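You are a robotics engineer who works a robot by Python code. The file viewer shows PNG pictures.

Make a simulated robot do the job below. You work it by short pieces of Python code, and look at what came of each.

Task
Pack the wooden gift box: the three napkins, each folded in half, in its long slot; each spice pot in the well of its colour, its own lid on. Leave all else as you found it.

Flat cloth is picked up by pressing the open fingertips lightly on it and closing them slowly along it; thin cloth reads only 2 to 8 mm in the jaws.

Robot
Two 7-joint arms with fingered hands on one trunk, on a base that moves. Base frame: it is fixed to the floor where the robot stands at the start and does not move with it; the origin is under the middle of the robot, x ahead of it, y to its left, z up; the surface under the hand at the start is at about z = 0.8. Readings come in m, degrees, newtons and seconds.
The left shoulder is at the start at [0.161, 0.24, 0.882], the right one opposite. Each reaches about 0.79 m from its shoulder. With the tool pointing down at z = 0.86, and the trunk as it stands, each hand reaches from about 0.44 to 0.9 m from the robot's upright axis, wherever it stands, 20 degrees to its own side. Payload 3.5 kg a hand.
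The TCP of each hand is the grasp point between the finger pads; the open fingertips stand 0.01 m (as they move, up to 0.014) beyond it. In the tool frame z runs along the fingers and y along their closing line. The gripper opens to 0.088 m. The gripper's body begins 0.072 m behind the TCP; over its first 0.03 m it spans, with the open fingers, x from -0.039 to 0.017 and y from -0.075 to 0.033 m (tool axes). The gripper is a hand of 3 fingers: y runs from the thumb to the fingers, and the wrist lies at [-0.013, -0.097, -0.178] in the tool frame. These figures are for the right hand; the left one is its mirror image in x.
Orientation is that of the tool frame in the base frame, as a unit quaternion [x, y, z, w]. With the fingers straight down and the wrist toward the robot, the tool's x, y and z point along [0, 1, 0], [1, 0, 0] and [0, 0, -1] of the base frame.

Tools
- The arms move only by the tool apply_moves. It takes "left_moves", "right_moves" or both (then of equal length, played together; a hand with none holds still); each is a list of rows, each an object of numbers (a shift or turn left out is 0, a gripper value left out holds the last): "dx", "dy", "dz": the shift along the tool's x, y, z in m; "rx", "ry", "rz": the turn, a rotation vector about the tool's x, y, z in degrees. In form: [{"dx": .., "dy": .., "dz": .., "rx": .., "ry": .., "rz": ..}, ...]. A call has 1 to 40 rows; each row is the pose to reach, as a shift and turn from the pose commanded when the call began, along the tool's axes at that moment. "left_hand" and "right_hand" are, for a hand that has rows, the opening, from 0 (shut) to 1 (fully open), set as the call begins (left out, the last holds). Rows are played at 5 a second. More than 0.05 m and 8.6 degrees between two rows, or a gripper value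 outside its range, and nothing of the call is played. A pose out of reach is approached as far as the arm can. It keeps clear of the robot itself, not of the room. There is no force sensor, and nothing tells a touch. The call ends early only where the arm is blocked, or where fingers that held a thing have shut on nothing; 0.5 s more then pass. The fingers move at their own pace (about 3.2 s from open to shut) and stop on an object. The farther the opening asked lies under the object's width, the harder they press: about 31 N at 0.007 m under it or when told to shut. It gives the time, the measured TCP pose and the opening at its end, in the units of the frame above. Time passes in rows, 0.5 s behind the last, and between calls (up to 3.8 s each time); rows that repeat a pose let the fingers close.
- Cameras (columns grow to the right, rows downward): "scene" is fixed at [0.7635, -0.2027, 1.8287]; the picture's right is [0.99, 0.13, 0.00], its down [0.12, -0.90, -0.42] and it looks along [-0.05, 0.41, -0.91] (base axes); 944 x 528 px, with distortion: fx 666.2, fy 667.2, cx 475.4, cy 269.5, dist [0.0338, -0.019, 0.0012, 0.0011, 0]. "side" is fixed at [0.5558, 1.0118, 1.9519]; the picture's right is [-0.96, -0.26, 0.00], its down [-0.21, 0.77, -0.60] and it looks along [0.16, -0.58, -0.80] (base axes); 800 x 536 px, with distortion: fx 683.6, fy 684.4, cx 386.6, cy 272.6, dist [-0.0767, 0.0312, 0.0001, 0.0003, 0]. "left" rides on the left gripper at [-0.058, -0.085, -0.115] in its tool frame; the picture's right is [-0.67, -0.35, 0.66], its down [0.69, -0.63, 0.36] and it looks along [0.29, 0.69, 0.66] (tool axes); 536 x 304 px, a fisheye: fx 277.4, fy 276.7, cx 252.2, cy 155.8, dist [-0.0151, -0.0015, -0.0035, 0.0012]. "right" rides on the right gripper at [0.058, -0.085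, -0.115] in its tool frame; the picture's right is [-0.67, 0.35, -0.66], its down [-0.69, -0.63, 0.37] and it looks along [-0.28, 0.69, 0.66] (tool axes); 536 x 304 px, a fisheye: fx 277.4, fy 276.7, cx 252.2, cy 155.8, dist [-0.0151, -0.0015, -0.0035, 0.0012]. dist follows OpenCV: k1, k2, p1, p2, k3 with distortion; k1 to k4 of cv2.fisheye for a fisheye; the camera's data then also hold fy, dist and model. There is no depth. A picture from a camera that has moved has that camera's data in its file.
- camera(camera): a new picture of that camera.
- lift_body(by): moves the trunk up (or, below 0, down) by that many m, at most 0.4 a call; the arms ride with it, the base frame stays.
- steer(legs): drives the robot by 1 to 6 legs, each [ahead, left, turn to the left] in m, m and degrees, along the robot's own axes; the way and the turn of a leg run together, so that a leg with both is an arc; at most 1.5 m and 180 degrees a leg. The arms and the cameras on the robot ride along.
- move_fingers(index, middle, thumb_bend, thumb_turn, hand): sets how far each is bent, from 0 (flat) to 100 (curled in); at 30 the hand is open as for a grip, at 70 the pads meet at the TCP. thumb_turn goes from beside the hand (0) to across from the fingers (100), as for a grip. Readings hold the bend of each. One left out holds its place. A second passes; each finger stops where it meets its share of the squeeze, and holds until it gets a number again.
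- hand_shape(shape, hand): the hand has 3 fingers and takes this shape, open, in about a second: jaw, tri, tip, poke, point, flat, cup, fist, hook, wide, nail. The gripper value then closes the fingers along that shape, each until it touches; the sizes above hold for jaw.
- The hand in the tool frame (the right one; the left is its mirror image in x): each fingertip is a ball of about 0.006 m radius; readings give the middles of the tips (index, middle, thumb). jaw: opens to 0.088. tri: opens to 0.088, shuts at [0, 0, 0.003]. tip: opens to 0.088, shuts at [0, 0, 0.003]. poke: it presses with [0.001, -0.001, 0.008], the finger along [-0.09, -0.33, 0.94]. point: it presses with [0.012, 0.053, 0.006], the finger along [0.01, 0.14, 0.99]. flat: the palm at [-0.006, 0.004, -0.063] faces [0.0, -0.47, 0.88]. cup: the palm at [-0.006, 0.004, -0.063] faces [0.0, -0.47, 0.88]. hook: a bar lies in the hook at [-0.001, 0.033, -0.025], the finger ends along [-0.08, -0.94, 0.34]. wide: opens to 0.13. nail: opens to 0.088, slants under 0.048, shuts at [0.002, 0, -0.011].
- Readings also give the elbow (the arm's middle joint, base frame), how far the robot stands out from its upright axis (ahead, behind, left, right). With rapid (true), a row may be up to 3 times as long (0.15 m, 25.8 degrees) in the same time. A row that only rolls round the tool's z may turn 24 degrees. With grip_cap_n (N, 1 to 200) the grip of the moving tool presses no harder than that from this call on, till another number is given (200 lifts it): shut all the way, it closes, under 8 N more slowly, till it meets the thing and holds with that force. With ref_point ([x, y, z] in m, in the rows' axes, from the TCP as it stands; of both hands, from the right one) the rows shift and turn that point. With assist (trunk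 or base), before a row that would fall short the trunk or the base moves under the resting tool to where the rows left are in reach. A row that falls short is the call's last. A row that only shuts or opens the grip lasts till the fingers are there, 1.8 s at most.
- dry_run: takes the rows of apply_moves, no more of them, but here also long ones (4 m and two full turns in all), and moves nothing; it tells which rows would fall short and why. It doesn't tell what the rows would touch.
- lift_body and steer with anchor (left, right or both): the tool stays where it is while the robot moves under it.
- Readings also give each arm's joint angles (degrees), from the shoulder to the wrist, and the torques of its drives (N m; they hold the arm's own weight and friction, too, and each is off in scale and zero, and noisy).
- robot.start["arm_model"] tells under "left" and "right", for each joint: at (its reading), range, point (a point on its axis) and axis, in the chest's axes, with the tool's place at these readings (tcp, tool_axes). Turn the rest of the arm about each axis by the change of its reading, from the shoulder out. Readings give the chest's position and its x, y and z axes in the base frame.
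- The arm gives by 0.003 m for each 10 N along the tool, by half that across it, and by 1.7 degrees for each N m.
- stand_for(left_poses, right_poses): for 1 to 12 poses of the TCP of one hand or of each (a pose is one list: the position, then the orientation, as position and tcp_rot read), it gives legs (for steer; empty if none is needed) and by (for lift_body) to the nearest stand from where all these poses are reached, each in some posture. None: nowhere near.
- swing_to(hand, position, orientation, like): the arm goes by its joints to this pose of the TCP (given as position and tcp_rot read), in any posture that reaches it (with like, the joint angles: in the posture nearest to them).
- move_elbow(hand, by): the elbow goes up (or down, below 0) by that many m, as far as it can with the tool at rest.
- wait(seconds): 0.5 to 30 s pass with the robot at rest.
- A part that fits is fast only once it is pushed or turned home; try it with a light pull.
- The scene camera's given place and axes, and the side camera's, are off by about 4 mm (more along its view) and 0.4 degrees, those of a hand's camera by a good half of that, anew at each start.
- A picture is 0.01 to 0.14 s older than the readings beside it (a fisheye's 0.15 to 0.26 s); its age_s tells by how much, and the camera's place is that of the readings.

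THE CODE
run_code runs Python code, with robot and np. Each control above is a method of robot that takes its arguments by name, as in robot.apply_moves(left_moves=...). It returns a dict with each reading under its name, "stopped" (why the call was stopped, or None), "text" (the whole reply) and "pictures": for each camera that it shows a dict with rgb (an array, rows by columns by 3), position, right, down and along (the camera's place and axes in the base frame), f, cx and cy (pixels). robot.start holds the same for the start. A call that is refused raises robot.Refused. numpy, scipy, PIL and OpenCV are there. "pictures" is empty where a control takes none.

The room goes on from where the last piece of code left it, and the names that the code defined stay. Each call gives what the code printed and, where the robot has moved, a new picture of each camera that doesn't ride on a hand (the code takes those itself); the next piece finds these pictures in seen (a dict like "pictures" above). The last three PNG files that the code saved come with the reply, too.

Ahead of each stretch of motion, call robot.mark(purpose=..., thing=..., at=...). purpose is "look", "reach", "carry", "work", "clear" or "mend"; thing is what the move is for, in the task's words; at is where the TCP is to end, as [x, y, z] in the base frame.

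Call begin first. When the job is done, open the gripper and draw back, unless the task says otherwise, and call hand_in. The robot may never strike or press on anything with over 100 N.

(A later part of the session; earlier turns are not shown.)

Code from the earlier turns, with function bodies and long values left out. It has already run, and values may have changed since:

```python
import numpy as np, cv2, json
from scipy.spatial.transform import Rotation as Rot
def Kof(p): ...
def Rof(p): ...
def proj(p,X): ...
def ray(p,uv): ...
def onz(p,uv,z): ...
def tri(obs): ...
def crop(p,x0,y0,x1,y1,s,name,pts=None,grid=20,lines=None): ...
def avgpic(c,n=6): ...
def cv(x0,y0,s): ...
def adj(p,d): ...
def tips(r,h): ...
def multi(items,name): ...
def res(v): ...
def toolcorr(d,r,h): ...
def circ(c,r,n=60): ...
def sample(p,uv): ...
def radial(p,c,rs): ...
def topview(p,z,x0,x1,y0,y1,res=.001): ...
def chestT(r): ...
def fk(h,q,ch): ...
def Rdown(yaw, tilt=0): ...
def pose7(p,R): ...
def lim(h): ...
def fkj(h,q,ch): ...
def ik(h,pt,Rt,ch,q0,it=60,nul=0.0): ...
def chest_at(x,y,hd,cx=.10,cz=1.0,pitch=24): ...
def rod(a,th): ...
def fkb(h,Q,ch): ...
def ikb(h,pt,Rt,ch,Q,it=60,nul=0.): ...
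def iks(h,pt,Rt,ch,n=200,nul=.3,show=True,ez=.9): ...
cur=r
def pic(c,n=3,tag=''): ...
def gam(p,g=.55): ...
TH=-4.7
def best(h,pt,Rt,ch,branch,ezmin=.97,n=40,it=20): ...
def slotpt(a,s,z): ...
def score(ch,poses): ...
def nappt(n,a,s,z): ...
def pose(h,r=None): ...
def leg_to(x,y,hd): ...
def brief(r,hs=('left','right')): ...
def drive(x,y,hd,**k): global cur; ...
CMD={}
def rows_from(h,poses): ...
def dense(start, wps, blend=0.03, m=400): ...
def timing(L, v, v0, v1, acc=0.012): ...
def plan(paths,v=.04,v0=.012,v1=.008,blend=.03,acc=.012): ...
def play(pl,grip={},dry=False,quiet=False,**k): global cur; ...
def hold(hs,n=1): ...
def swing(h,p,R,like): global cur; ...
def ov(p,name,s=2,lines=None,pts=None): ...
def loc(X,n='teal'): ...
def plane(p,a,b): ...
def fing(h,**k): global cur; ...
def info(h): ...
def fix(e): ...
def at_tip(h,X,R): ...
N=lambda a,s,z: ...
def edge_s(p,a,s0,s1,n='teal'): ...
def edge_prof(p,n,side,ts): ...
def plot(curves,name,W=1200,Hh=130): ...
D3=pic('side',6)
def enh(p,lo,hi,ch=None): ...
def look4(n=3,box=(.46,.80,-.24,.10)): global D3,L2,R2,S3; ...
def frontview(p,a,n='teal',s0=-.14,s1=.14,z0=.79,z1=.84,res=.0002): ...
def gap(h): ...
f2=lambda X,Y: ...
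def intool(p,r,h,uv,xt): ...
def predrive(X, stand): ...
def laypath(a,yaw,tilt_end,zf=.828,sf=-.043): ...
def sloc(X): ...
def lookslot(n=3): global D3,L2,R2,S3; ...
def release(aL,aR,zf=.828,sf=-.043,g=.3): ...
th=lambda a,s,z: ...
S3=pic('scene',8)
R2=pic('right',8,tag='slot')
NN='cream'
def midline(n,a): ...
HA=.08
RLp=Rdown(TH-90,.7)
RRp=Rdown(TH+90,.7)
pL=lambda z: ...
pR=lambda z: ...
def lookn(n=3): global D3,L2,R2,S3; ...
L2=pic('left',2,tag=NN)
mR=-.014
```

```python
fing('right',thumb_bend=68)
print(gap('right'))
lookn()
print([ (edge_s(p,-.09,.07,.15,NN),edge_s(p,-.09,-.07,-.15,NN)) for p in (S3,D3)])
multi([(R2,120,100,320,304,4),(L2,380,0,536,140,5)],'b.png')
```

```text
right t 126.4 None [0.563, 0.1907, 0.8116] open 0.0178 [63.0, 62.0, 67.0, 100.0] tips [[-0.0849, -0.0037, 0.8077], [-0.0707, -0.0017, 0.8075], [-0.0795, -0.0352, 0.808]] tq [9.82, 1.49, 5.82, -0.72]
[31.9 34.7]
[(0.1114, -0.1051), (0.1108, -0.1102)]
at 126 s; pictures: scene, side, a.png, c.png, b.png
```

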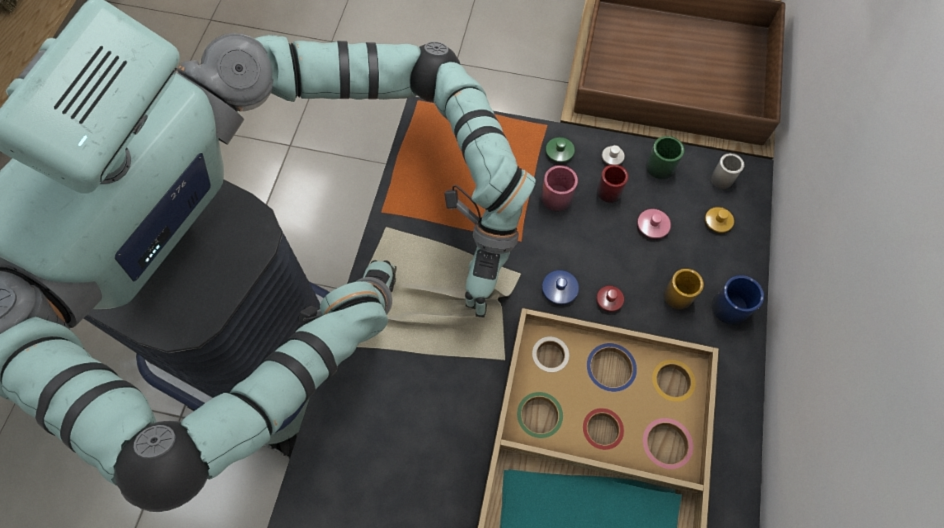

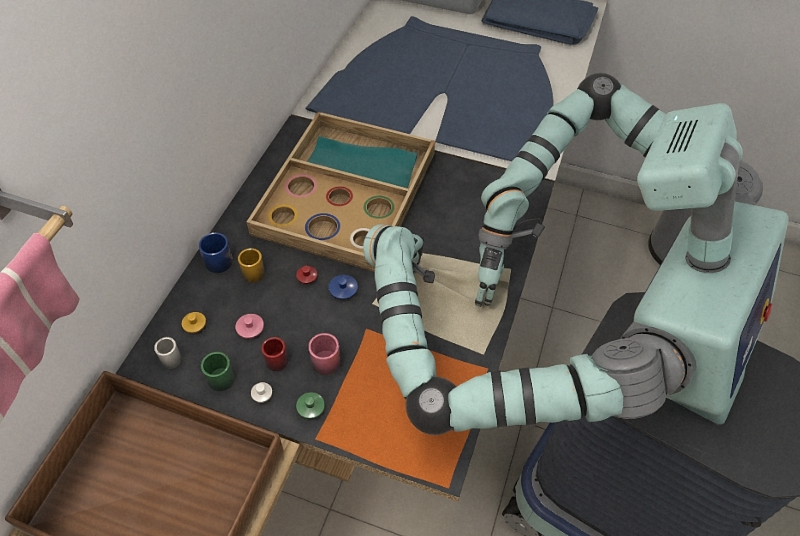

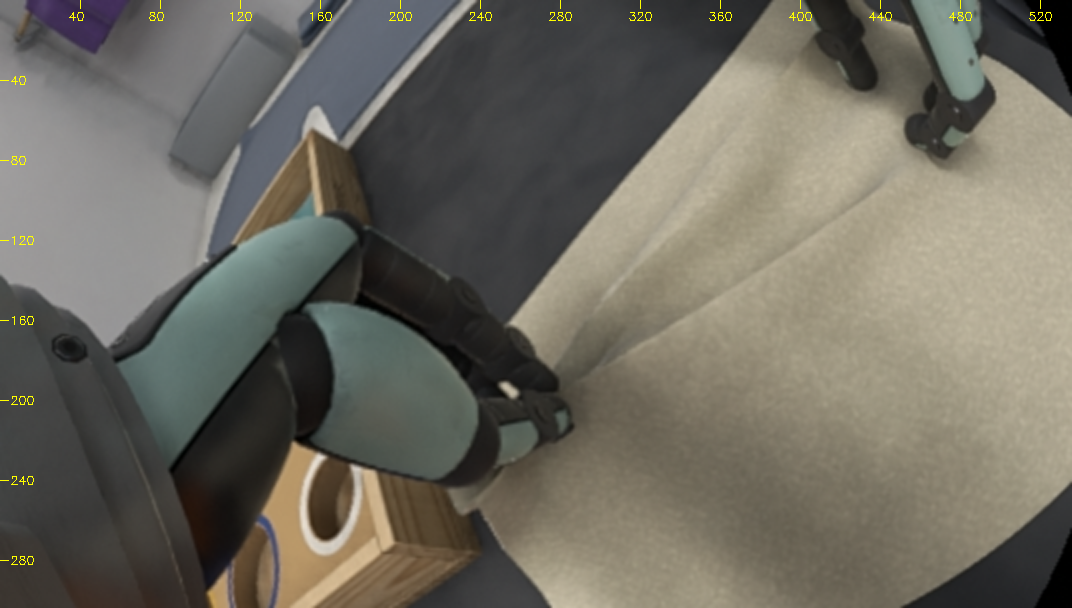

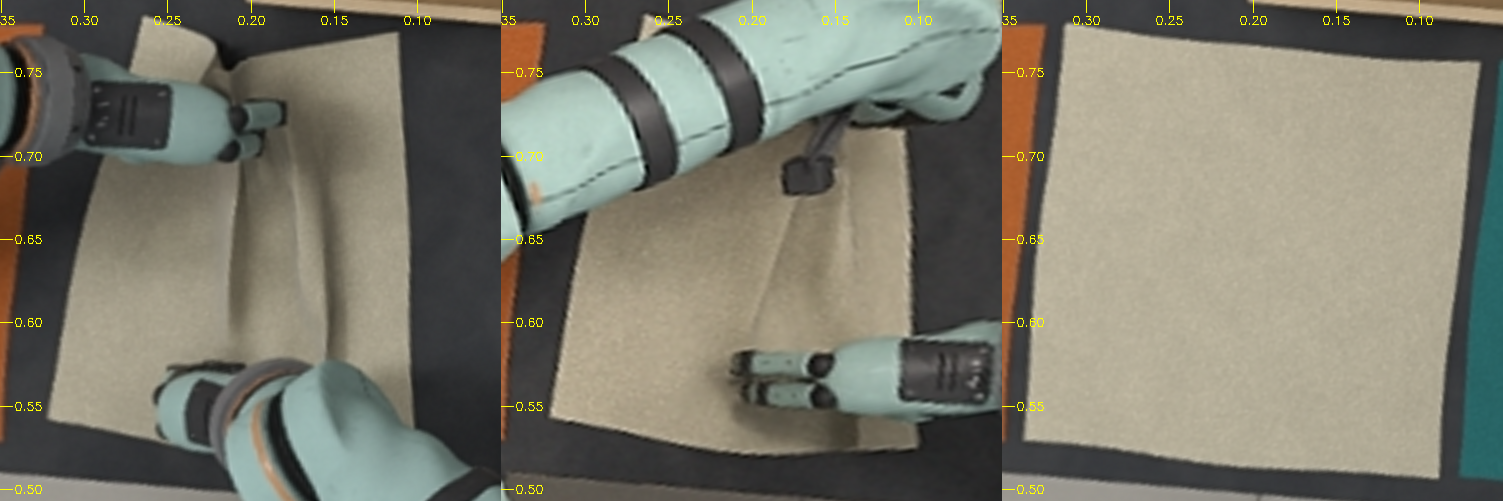

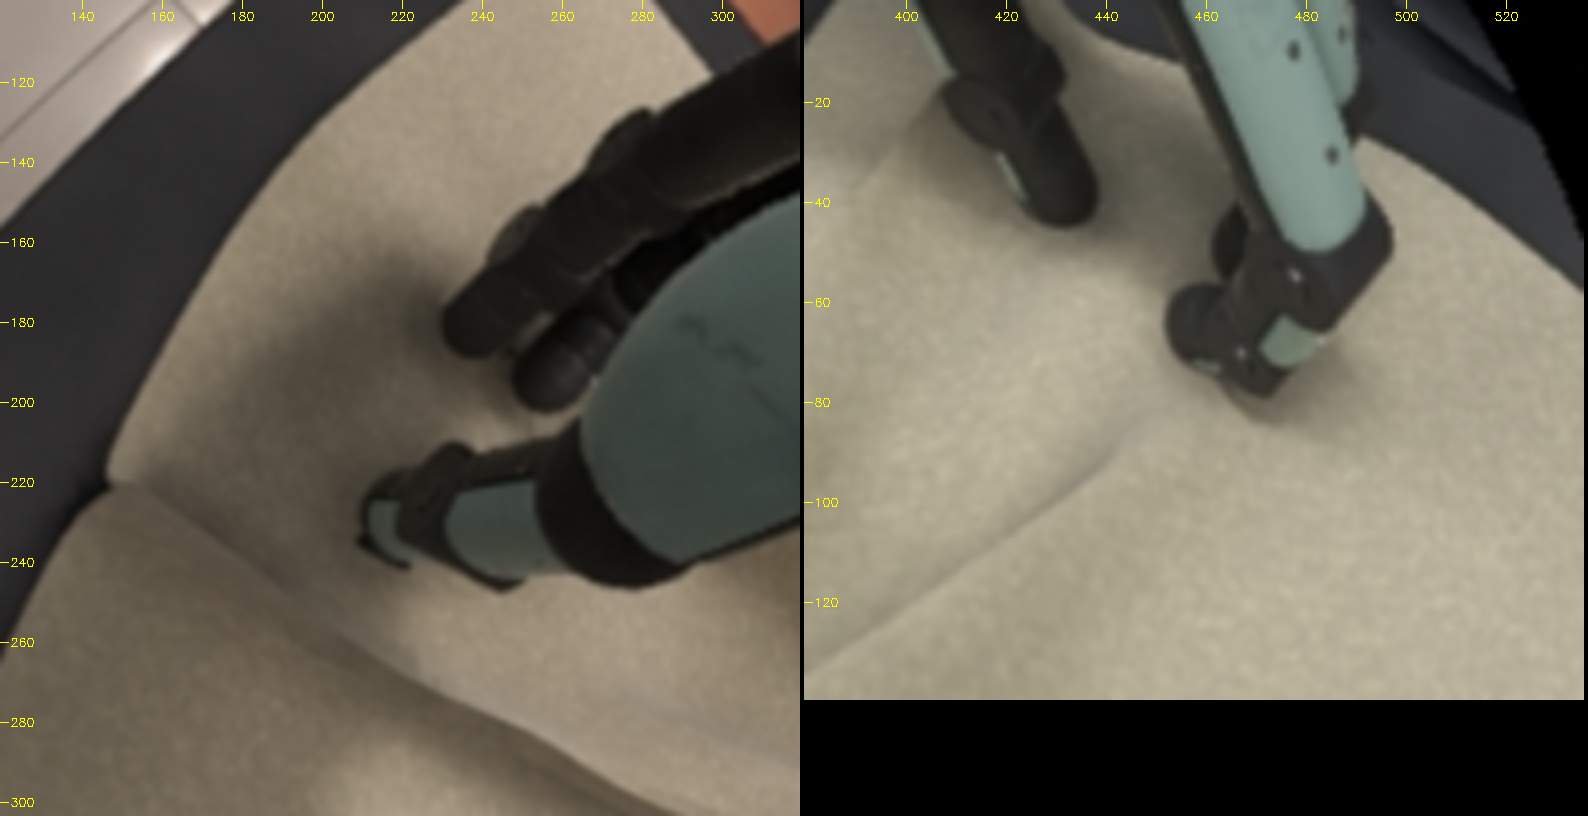

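```python
Rp=Rdown(TH+90,8)
robot.mark(purpose='work',thing='cream napkin',at=[float(v) for v in N(-.115,-.001,.809)])
play(plan({'right':[(N(-HA,mR,.822),RRp),(N(-.115,-.001,.824),Rp)]},v=.014,v0=.006,v1=.008,acc=.005,blend=.008)); info('right')
print(cur['right_fingertips'])
lookn()
print(loc(onz(R2,[(0,0)],.801),NN))
```

```text
t 128.1 stopped None base [0.1257, 0.2611, -19.9] chest [0.1861, 0.2379, 1.0269]
  right [0.5297 0.2082 0.8238] yaw 85.3 z [ 0.008  0.143 -0.99 ] open 0.0076 bend [63.0, 62.0, 68.0, 100.0] q [115.0, 41.5, -96.6, 111.1, -68.3, 29.5, 141.0] elb [0.415, -0.155, 1.094]
right t 128.1 None [0.5297, 0.2082, 0.8238] open 0.0076 [63.0, 62.0, 68.0, 100.0] tips [[-0.1195, 0.0114, 0.8217], [-0.1053, 0.0134, 0.8217], [-0.1166, -0.0109, 0.8196]] tq [11.51, 4.78, 8.22, -1.52]
[[0.0052, 0.0129, 0.004], [-0.009, 0.0149, 0.0042], [0.0023, -0.0095, 0.0029]]
[[-0.3284 -0.0114  0.801 ]]
at 128 s; pictures: scene, side, a.png, b.png, c.png
```

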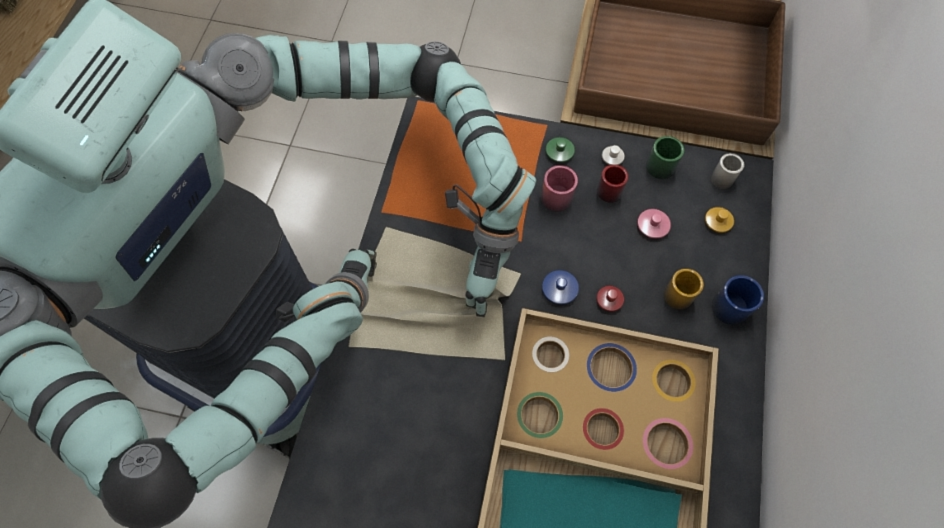

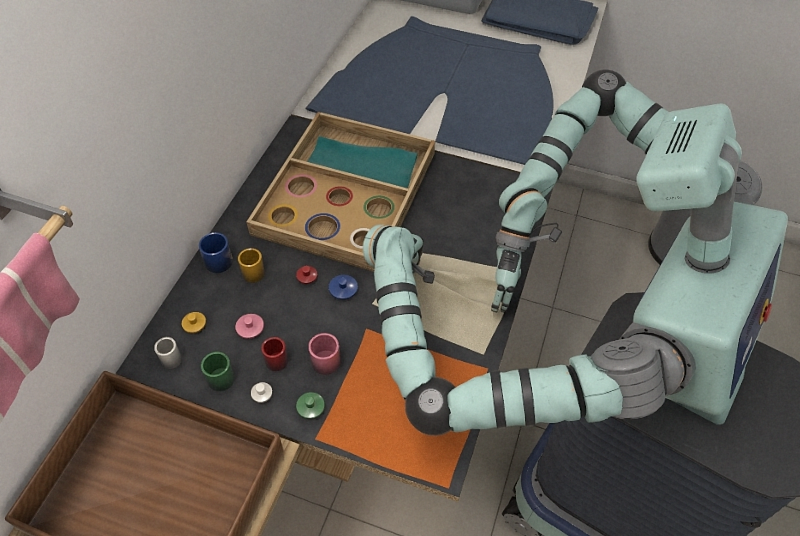

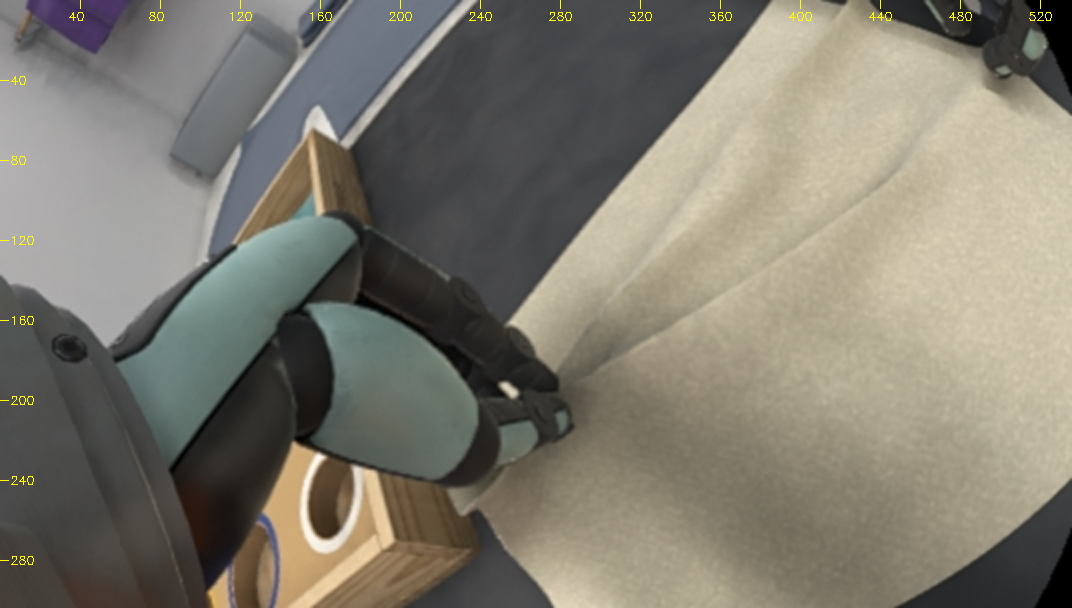

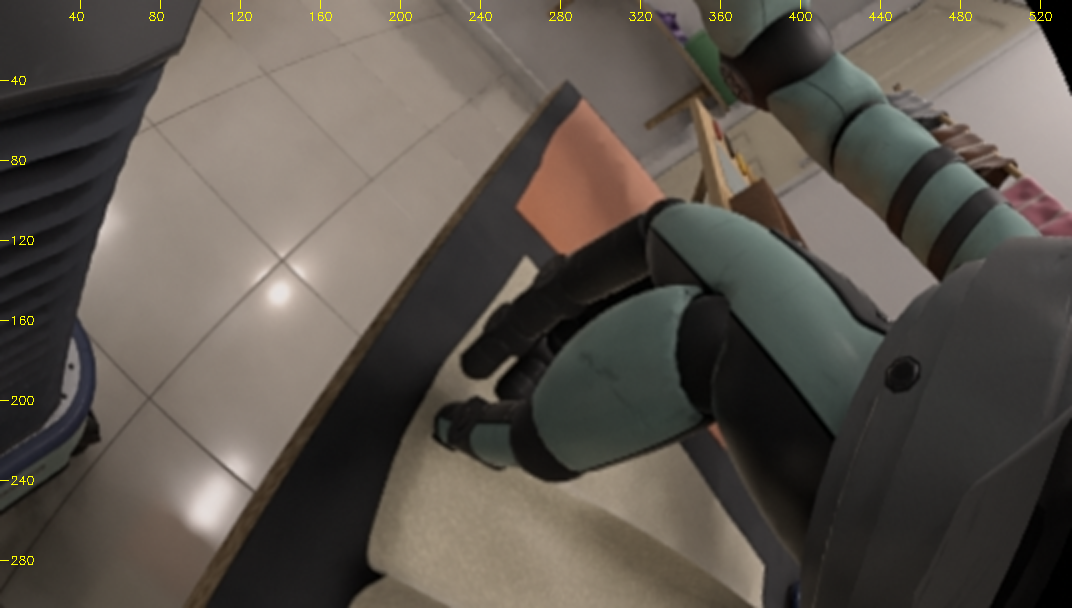

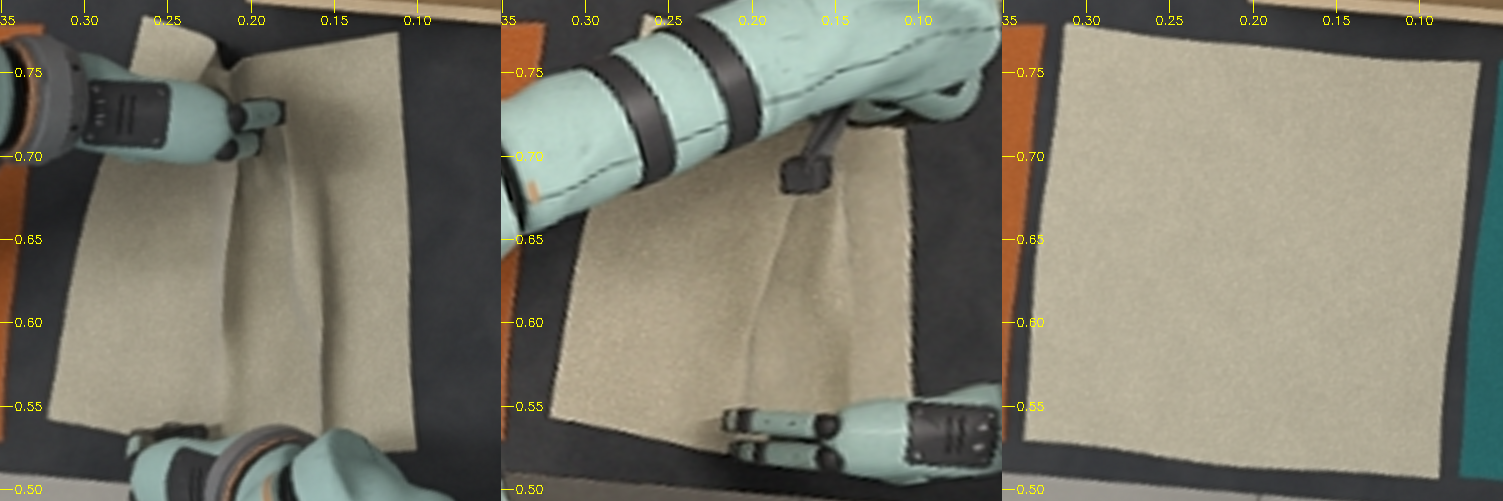

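```python
zp=.824-.0142
pr=plan({'right':[(N(-.115,-.001,zp),Rp)]},v=.007,v0=.006,v1=.003,acc=.004)['right']
pl_=plan({'left':[(N(.0775,-.002,.868),RLp),(N(.0705,-.003,.887),RLp)]},v=.009,v0=.005,v1=.003,acc=.004)['left']
play({'right':pr+[pr[-1]]*len(pl_),'left':[CMD['left']]*len(pr)+pl_}); info('right'); info('left'); print(gap('left'))
lookn()
```

```text
t 131.0 stopped None base [0.1257, 0.2611, -19.9] chest [0.1855, 0.2378, 1.0269]
  right [0.5295 0.2082 0.8116] yaw 85.3 z [ 0.01   0.141 -0.99 ] open 0.0073 bend [63.0, 62.0, 68.0, 100.0] q [113.9, 40.7, -97.7, 110.5, -69.0, 28.3, 140.9] elb [0.418, -0.153, 1.088]
  left [0.7143 0.1917 0.8856] yaw -94.9 z [-0.001 -0.012 -1.   ] open 0.0 bend [66.0, 68.0, 72.0, 100.0] q [78.9, 59.4, -41.5, 94.8, 123.7, -86.7, -1.3] elb [0.603, 0.535, 0.986]
right t 131.0 None [0.5295, 0.2082, 0.8116] open 0.0073 [63.0, 62.0, 68.0, 100.0] tips [[-0.1197, 0.0114, 0.8095], [-0.1055, 0.0134, 0.8095], [-0.1168, -0.011, 0.8074]] tq [10.62, 4.37, 5.86, -1.14]
left t 131.0 None [0.7143, 0.1917, 0.8856] open 0.0 [66.0, 68.0, 72.0, 100.0] tips [[0.0663, -0.012, 0.8813], [0.0809, -0.0113, 0.8821], [0.0667, -0.0003, 0.8831]] tq [12.68, 5.88, 6.0, 0.76]
[11.9 17.9]
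at 131 s; pictures: scene, side, a.png, b.png, c.png
```

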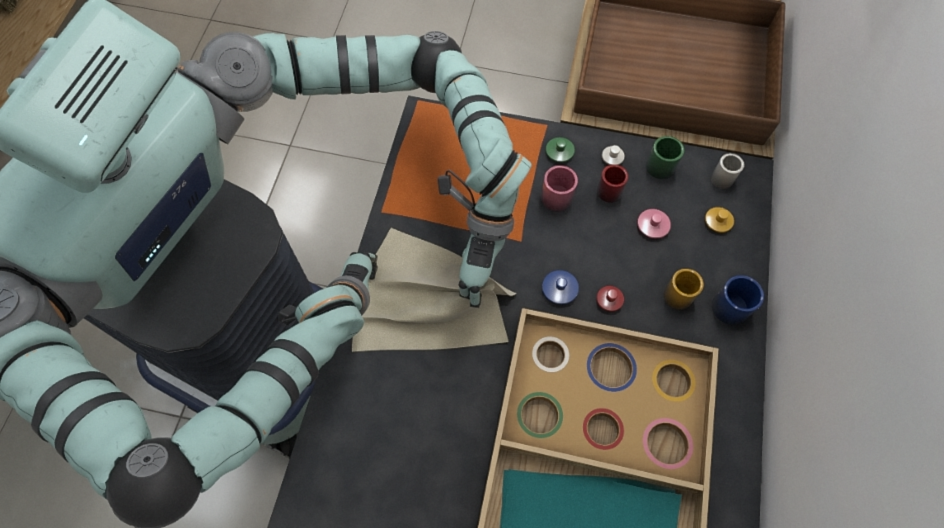

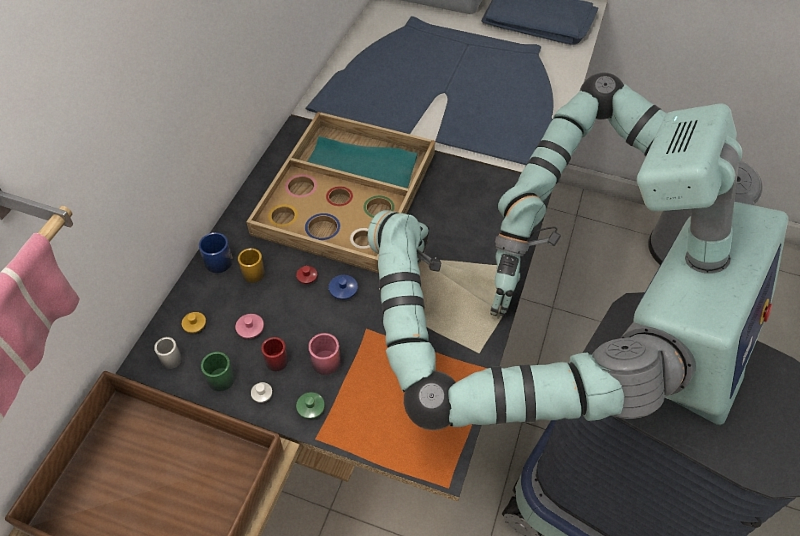

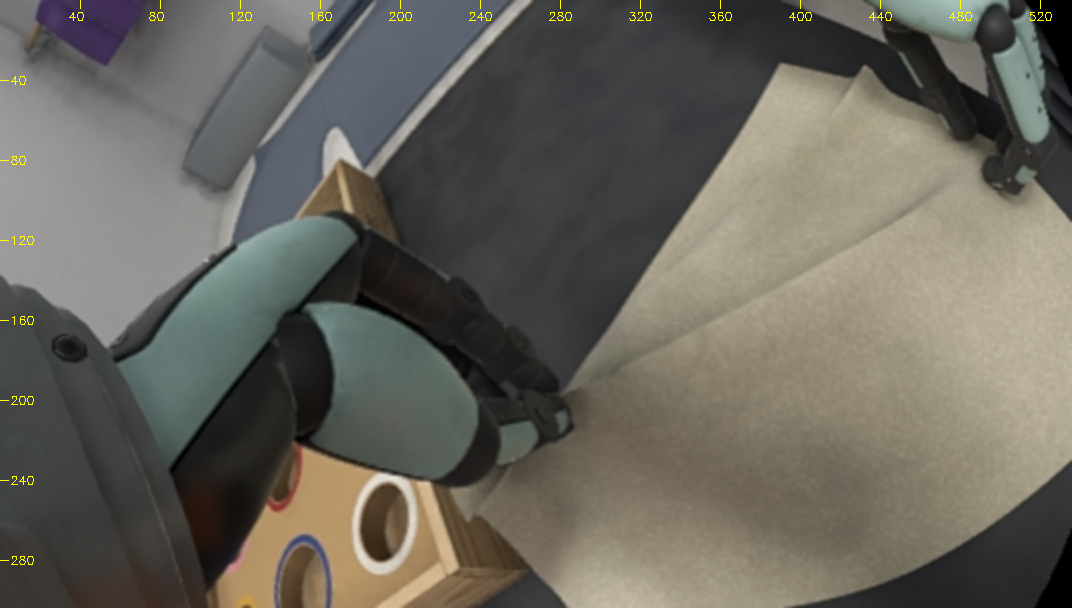

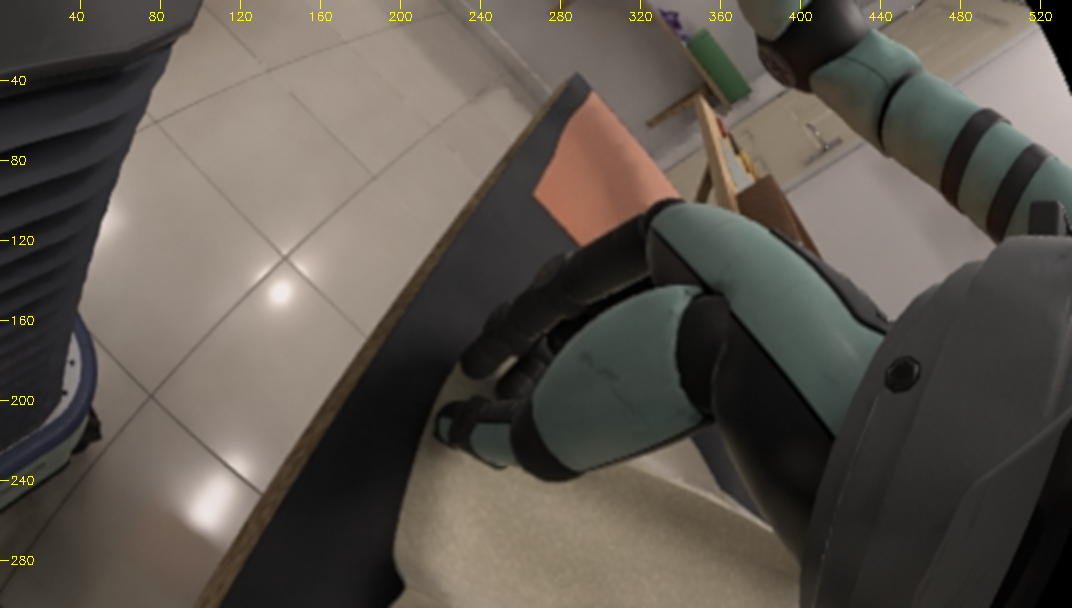

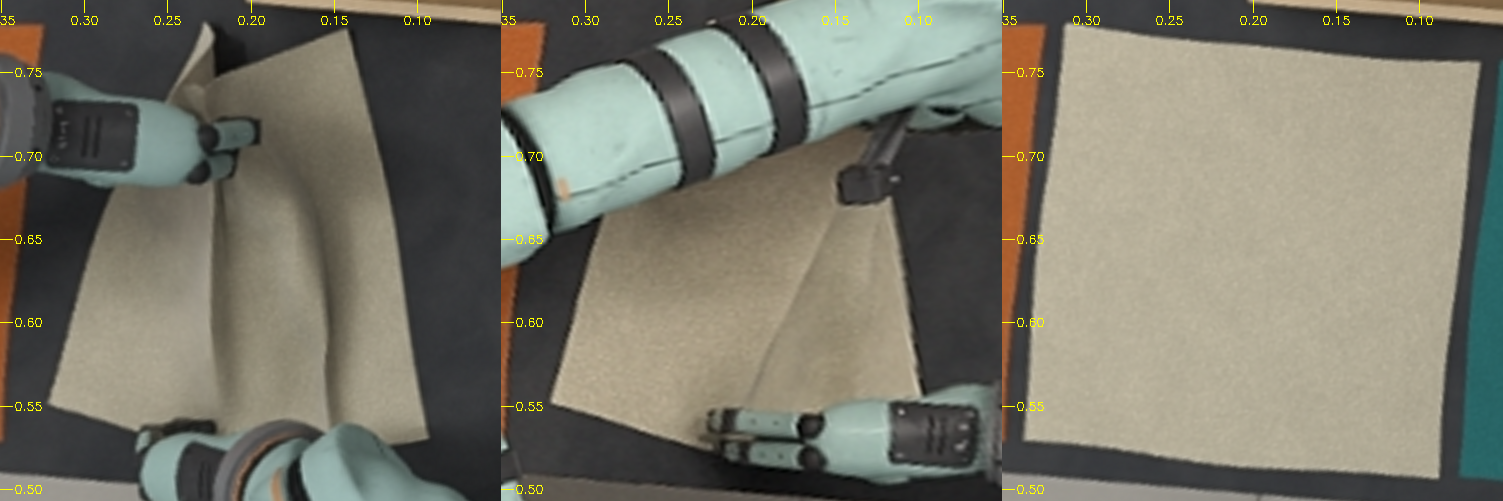

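```python
multi([(enh(L2,90,220),370,20,536,170,6),(enh(R2,60,200),190,170,420,304,4)],'a.png')
multi([(enh(S3,90,220),340,215,530,365,5),(enh(D3,90,220),410,250,520,360,7)],'b.png')
```

```text
at 131 s; pictures: a.png, b.png
```

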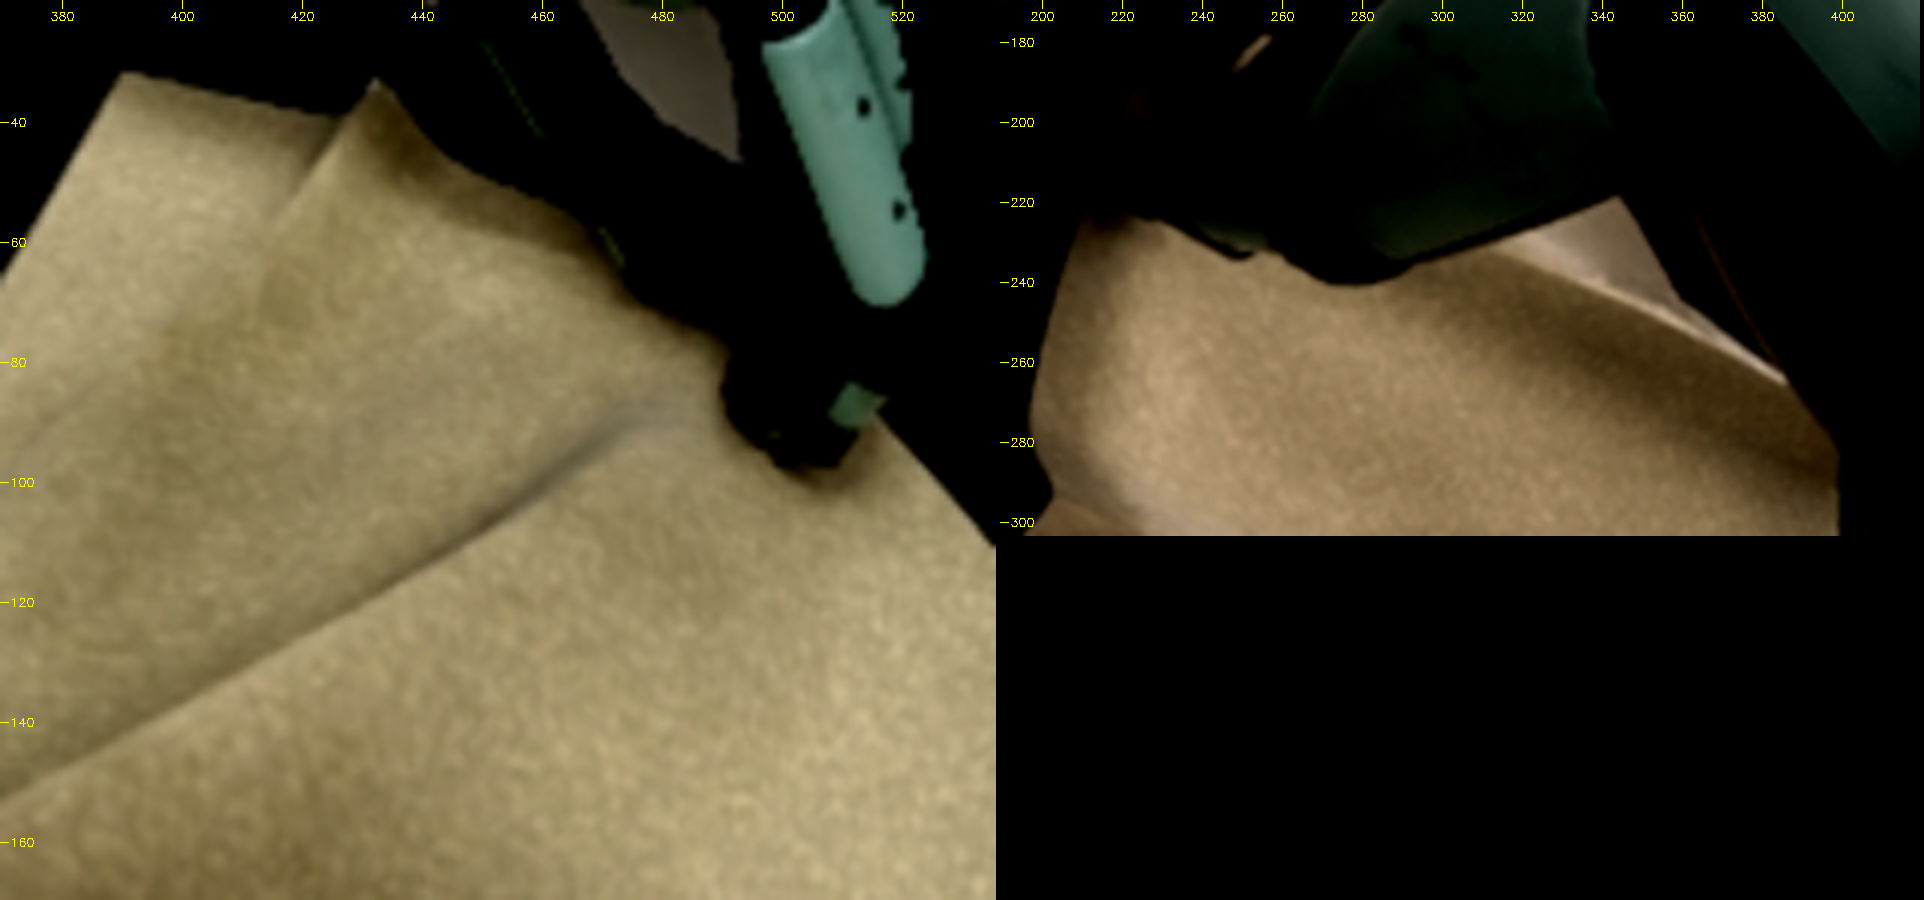

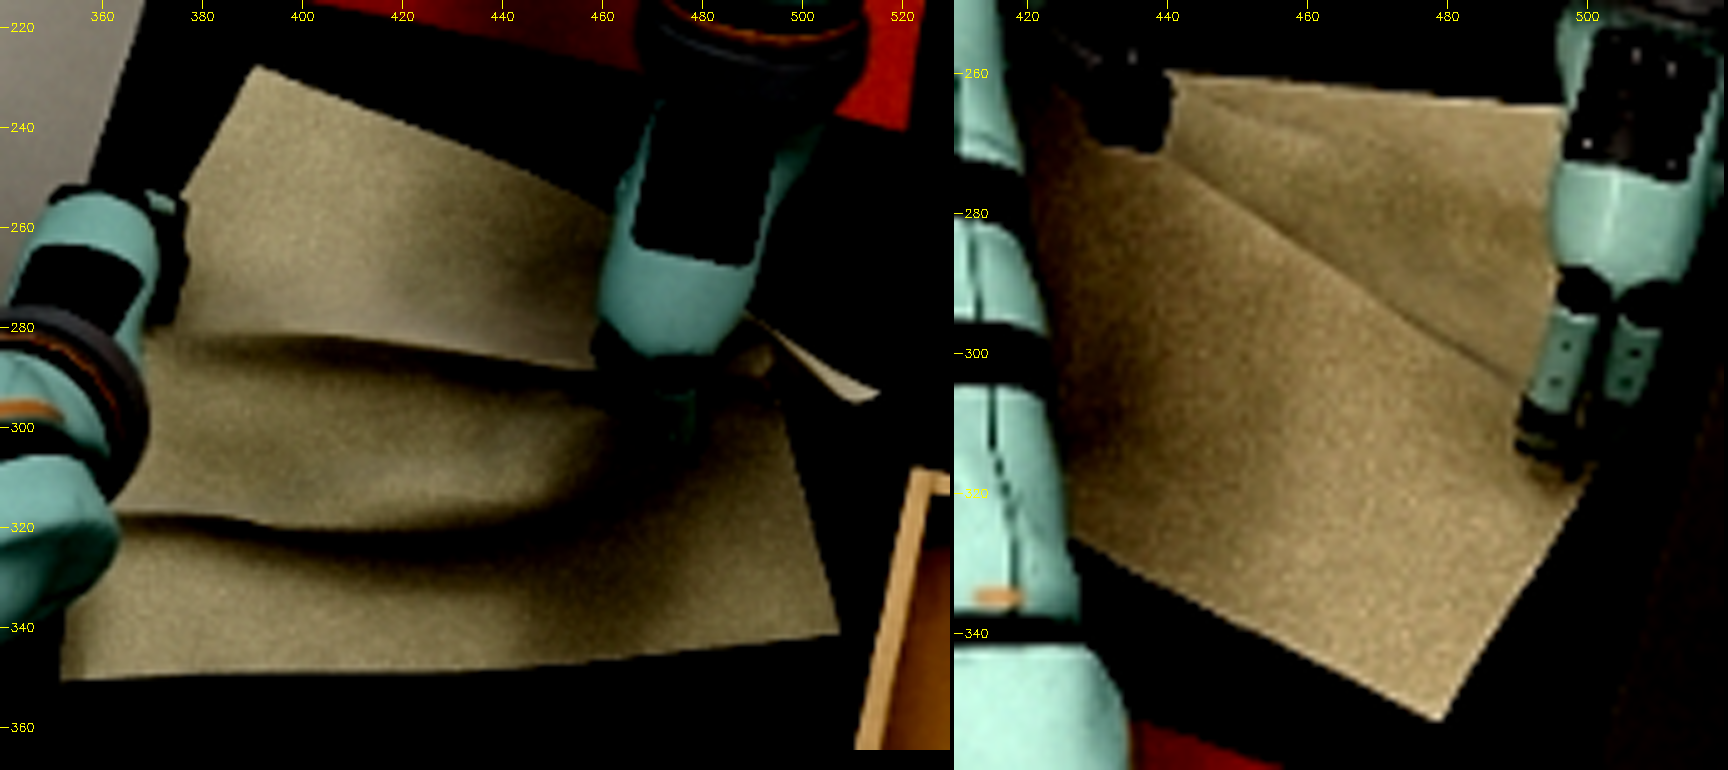

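```python
tl=tips(cur,'left'); cl=(tl[0]+tl[2])/2
print('clamp',loc(cl,NN))
for nm,uv in dict(np_=(391,227.5),nm_=(351.5,350.5),fm=(507,341),fp=(515.5,293)).items():
    X=onz(S3,[uv],.8012)[0]; print(nm,loc(X,NN),np.linalg.norm(X-cl).round(4))
print(loc(onz(D3,[(479,352.5)],.8012),NN), loc(onz(L2,[(390.5,31.5)],.8012),NN))
# ridge triangulation: intersect scene rays with the sheet of left-camera rays
def curve3(pA,uvA,pB,uvB):
    dB=ray(pB,np.stack([np.interp(np.linspace(0,len(uvB)-1,300),range(len(uvB)),np.array(uvB)[:,i]) for i in range(2)],1))
    for uv in uvA:
        dA=ray(pA,uv)[0]; n=np.cross(dA,dB); n/=np.linalg.norm(n,axis=1,keepdims=True); e=np.abs(n@(pA['position']-pB['position'])); i=np.argmin(e)
        t=np.linalg.lstsq(np.c_[dA,-dB[i]],pB['position']-pA['position'],rcond=None)[0]; print(loc(pA['position']+dA*t[0],NN),round(e[i],4))
curve3(S3,[(385,282),(400,282),(420,284),(440,286.5),(455,288.5)],D3,[(440,271),(455,282),(470,292),(480,299),(490,305)])
curve3(S3,[(385,282),(400,282),(420,284),(440,286.5),(455,288.5)],L2,[(290,194),(330,174),(370,153),(420,126),(455,106),(477,90)])
multi([(gam(S3,.7),470,250,540,350,8),(gam(L2,.7),200,160,320,304,6)],'a.png')
```

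```text
clamp [[ 0.0665 -0.0061  0.8822]]
np_ [[-0.1008  0.113   0.8012]] 0.2208
nm_ [[-0.104  -0.1147  0.8012]] 0.2177
fm [[ 0.1357 -0.0465  0.8012]] 0.1139
fp [[0.1336 0.0383 0.8012]] 0.1141
[[-0.1009  0.1117  0.8012]] [[-0.1024 -0.1146  0.8012]]
[[-0.0794  0.0045  0.819 ]] 0.0
[[-0.0523  0.0039  0.8335]] 0.0
[[-0.017   0.0011  0.8492]] 0.0
[[ 0.0175 -0.0029  0.8655]] 0.0002
[[ 4.080e-02 -1.000e-04  8.626e-01]] 0.0223
[[-0.0796  0.0048  0.8181]] 0.0
[[-0.0527  0.0048  0.8313]] 0.0001
[[-0.0173  0.0018  0.8474]] 0.0001
[[ 0.0169 -0.0013  0.8616]] 0.0001
[[ 0.0419 -0.0037  0.8716]] 0.0001
at 131 s; pictures: a.png
```

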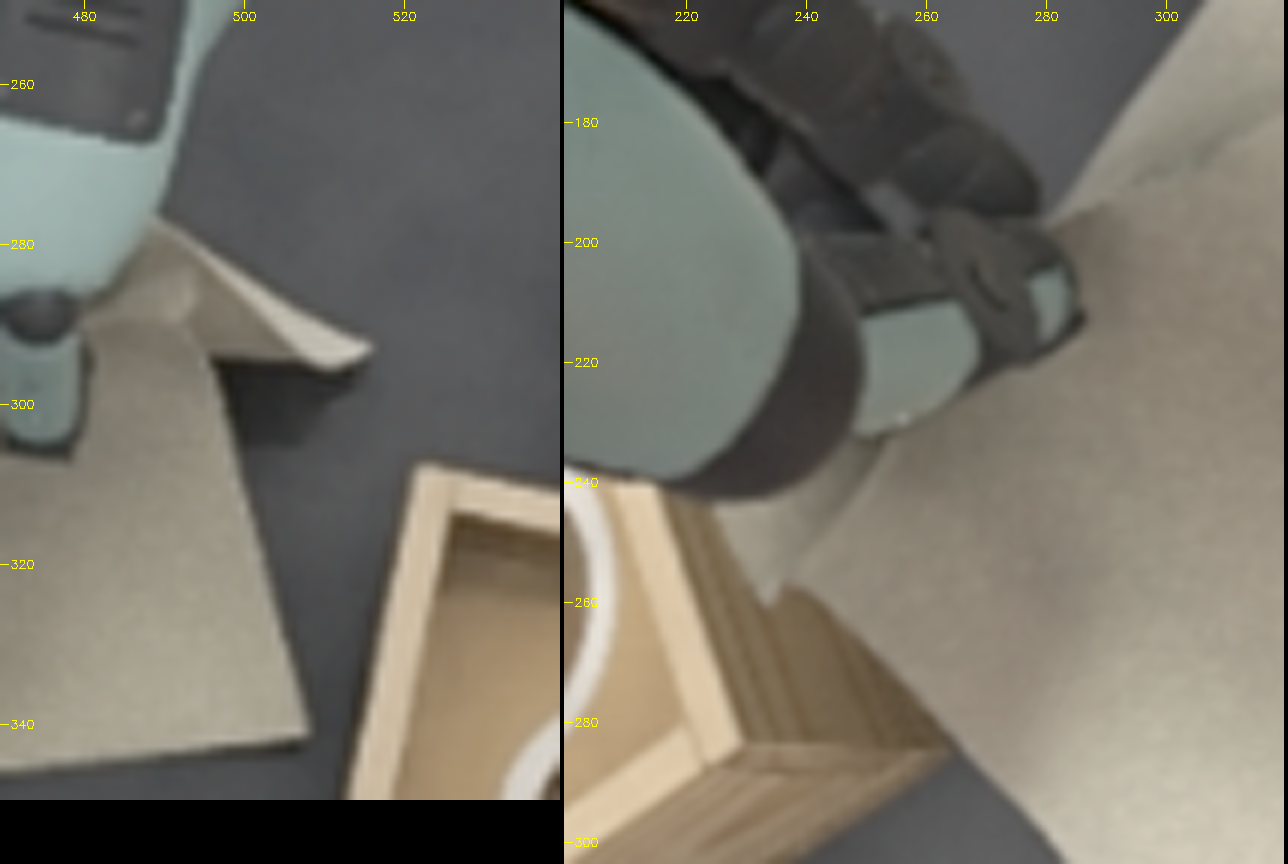

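```python
Ry=lambda R,d: R@Rot.from_euler('y',d,degrees=True).as_matrix()
RRt=Ry(Rdown(TH+90,0),-18); print(RRt[:,2].round(2),RRt[:,0].round(2))
up=N(-.074,.006,.818)-RRt[:,2]*.028
pl=plan({'right':[(N(-.113,0,.83),Rp),(up,RRt)]},v=.016,v0=.008,v1=.008,acc=.005,blend=.01)
play(pl,dry=True)
play(plan({'right':[(N(-.113,0,.83),Rp),(up,RRt),(N(-.074,.006,.812),RRt)]}),dry=True)
```

```text
[ 0.31 -0.03 -0.95] [-0.95  0.08 -0.31]
11 rows; every row is in reach
right fingertips at the last pose, as now bent (base frame): [[0.56, 0.227, 0.839], [0.573, 0.227, 0.843], [0.56, 0.204, 0.841]]
8 rows; every row is in reach
right fingertips at the last pose, as now bent (base frame): [[0.568, 0.226, 0.806], [0.582, 0.227, 0.811], [0.569, 0.204, 0.808]]
at 131 s; pictures: scene, side
```

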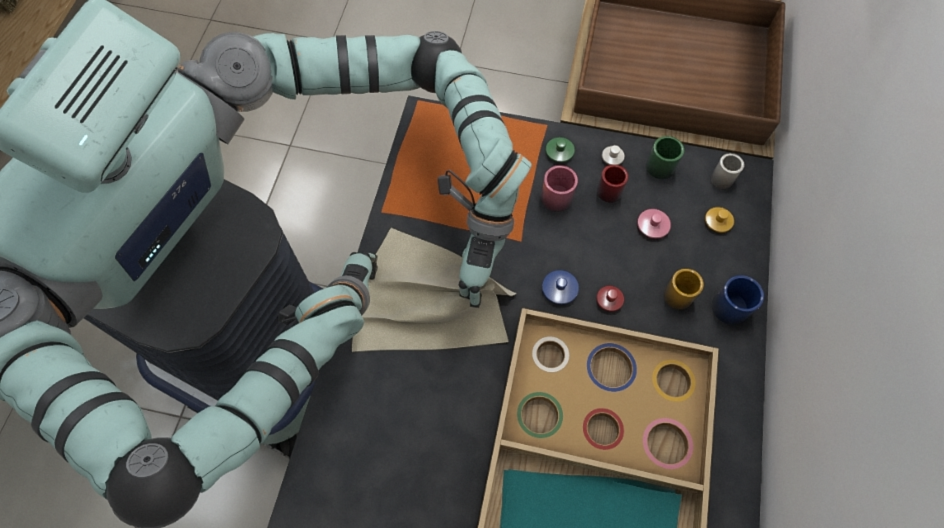

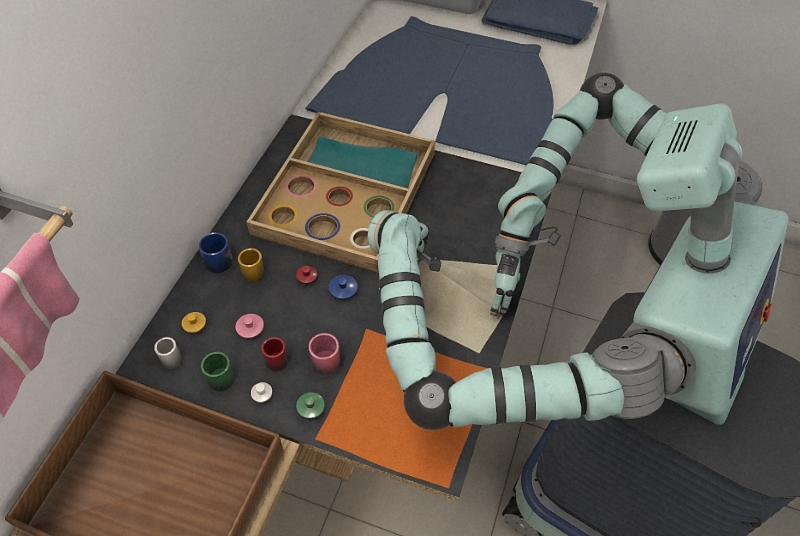

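```python
robot.mark(purpose='reach',thing='cream napkin',at=[float(v) for v in N(-.074,.006,.814)])
play(pl,grip={'right':.45}); info('right'); print(cur['right_fingertips'])
lookn()
multi([(enh(L2,90,220),370,20,536,170,5),(enh(R2,60,200),150,120,420,304,4)],'a.png')
multi([(enh(S3,90,220),340,215,530,365,5),(enh(D3,90,220),410,250,520,360,7)],'b.png')
```

```text
t 134.5 stopped None base [0.1257, 0.2611, -19.9] chest [0.1855, 0.2388, 1.0278]
  right [0.5616 0.2138 0.844 ] yaw 85.1 z [ 0.307 -0.025 -0.951] open 0.0376 bend [52.0, 52.0, 53.0, 100.0] q [149.0, 27.4, -126.3, 113.9, -73.9, -3.2, 173.9] elb [0.393, -0.035, 1.233]
right t 134.5 None [0.5616, 0.2138, 0.844] open 0.0376 [52.0, 52.0, 53.0, 100.0] tips [[-0.0868, 0.0322, 0.8388], [-0.0728, 0.0313, 0.8433], [-0.0818, -0.0196, 0.841]] tq [10.48, 7.25, 4.6, -2.67]
[[0.0053, 0.0259, 0.0038], [-0.0094, 0.0251, 0.0038], [-0.0003, -0.0258, 0.0032]]
at 134 s; pictures: scene, side, c.png, a.png, b.png
```

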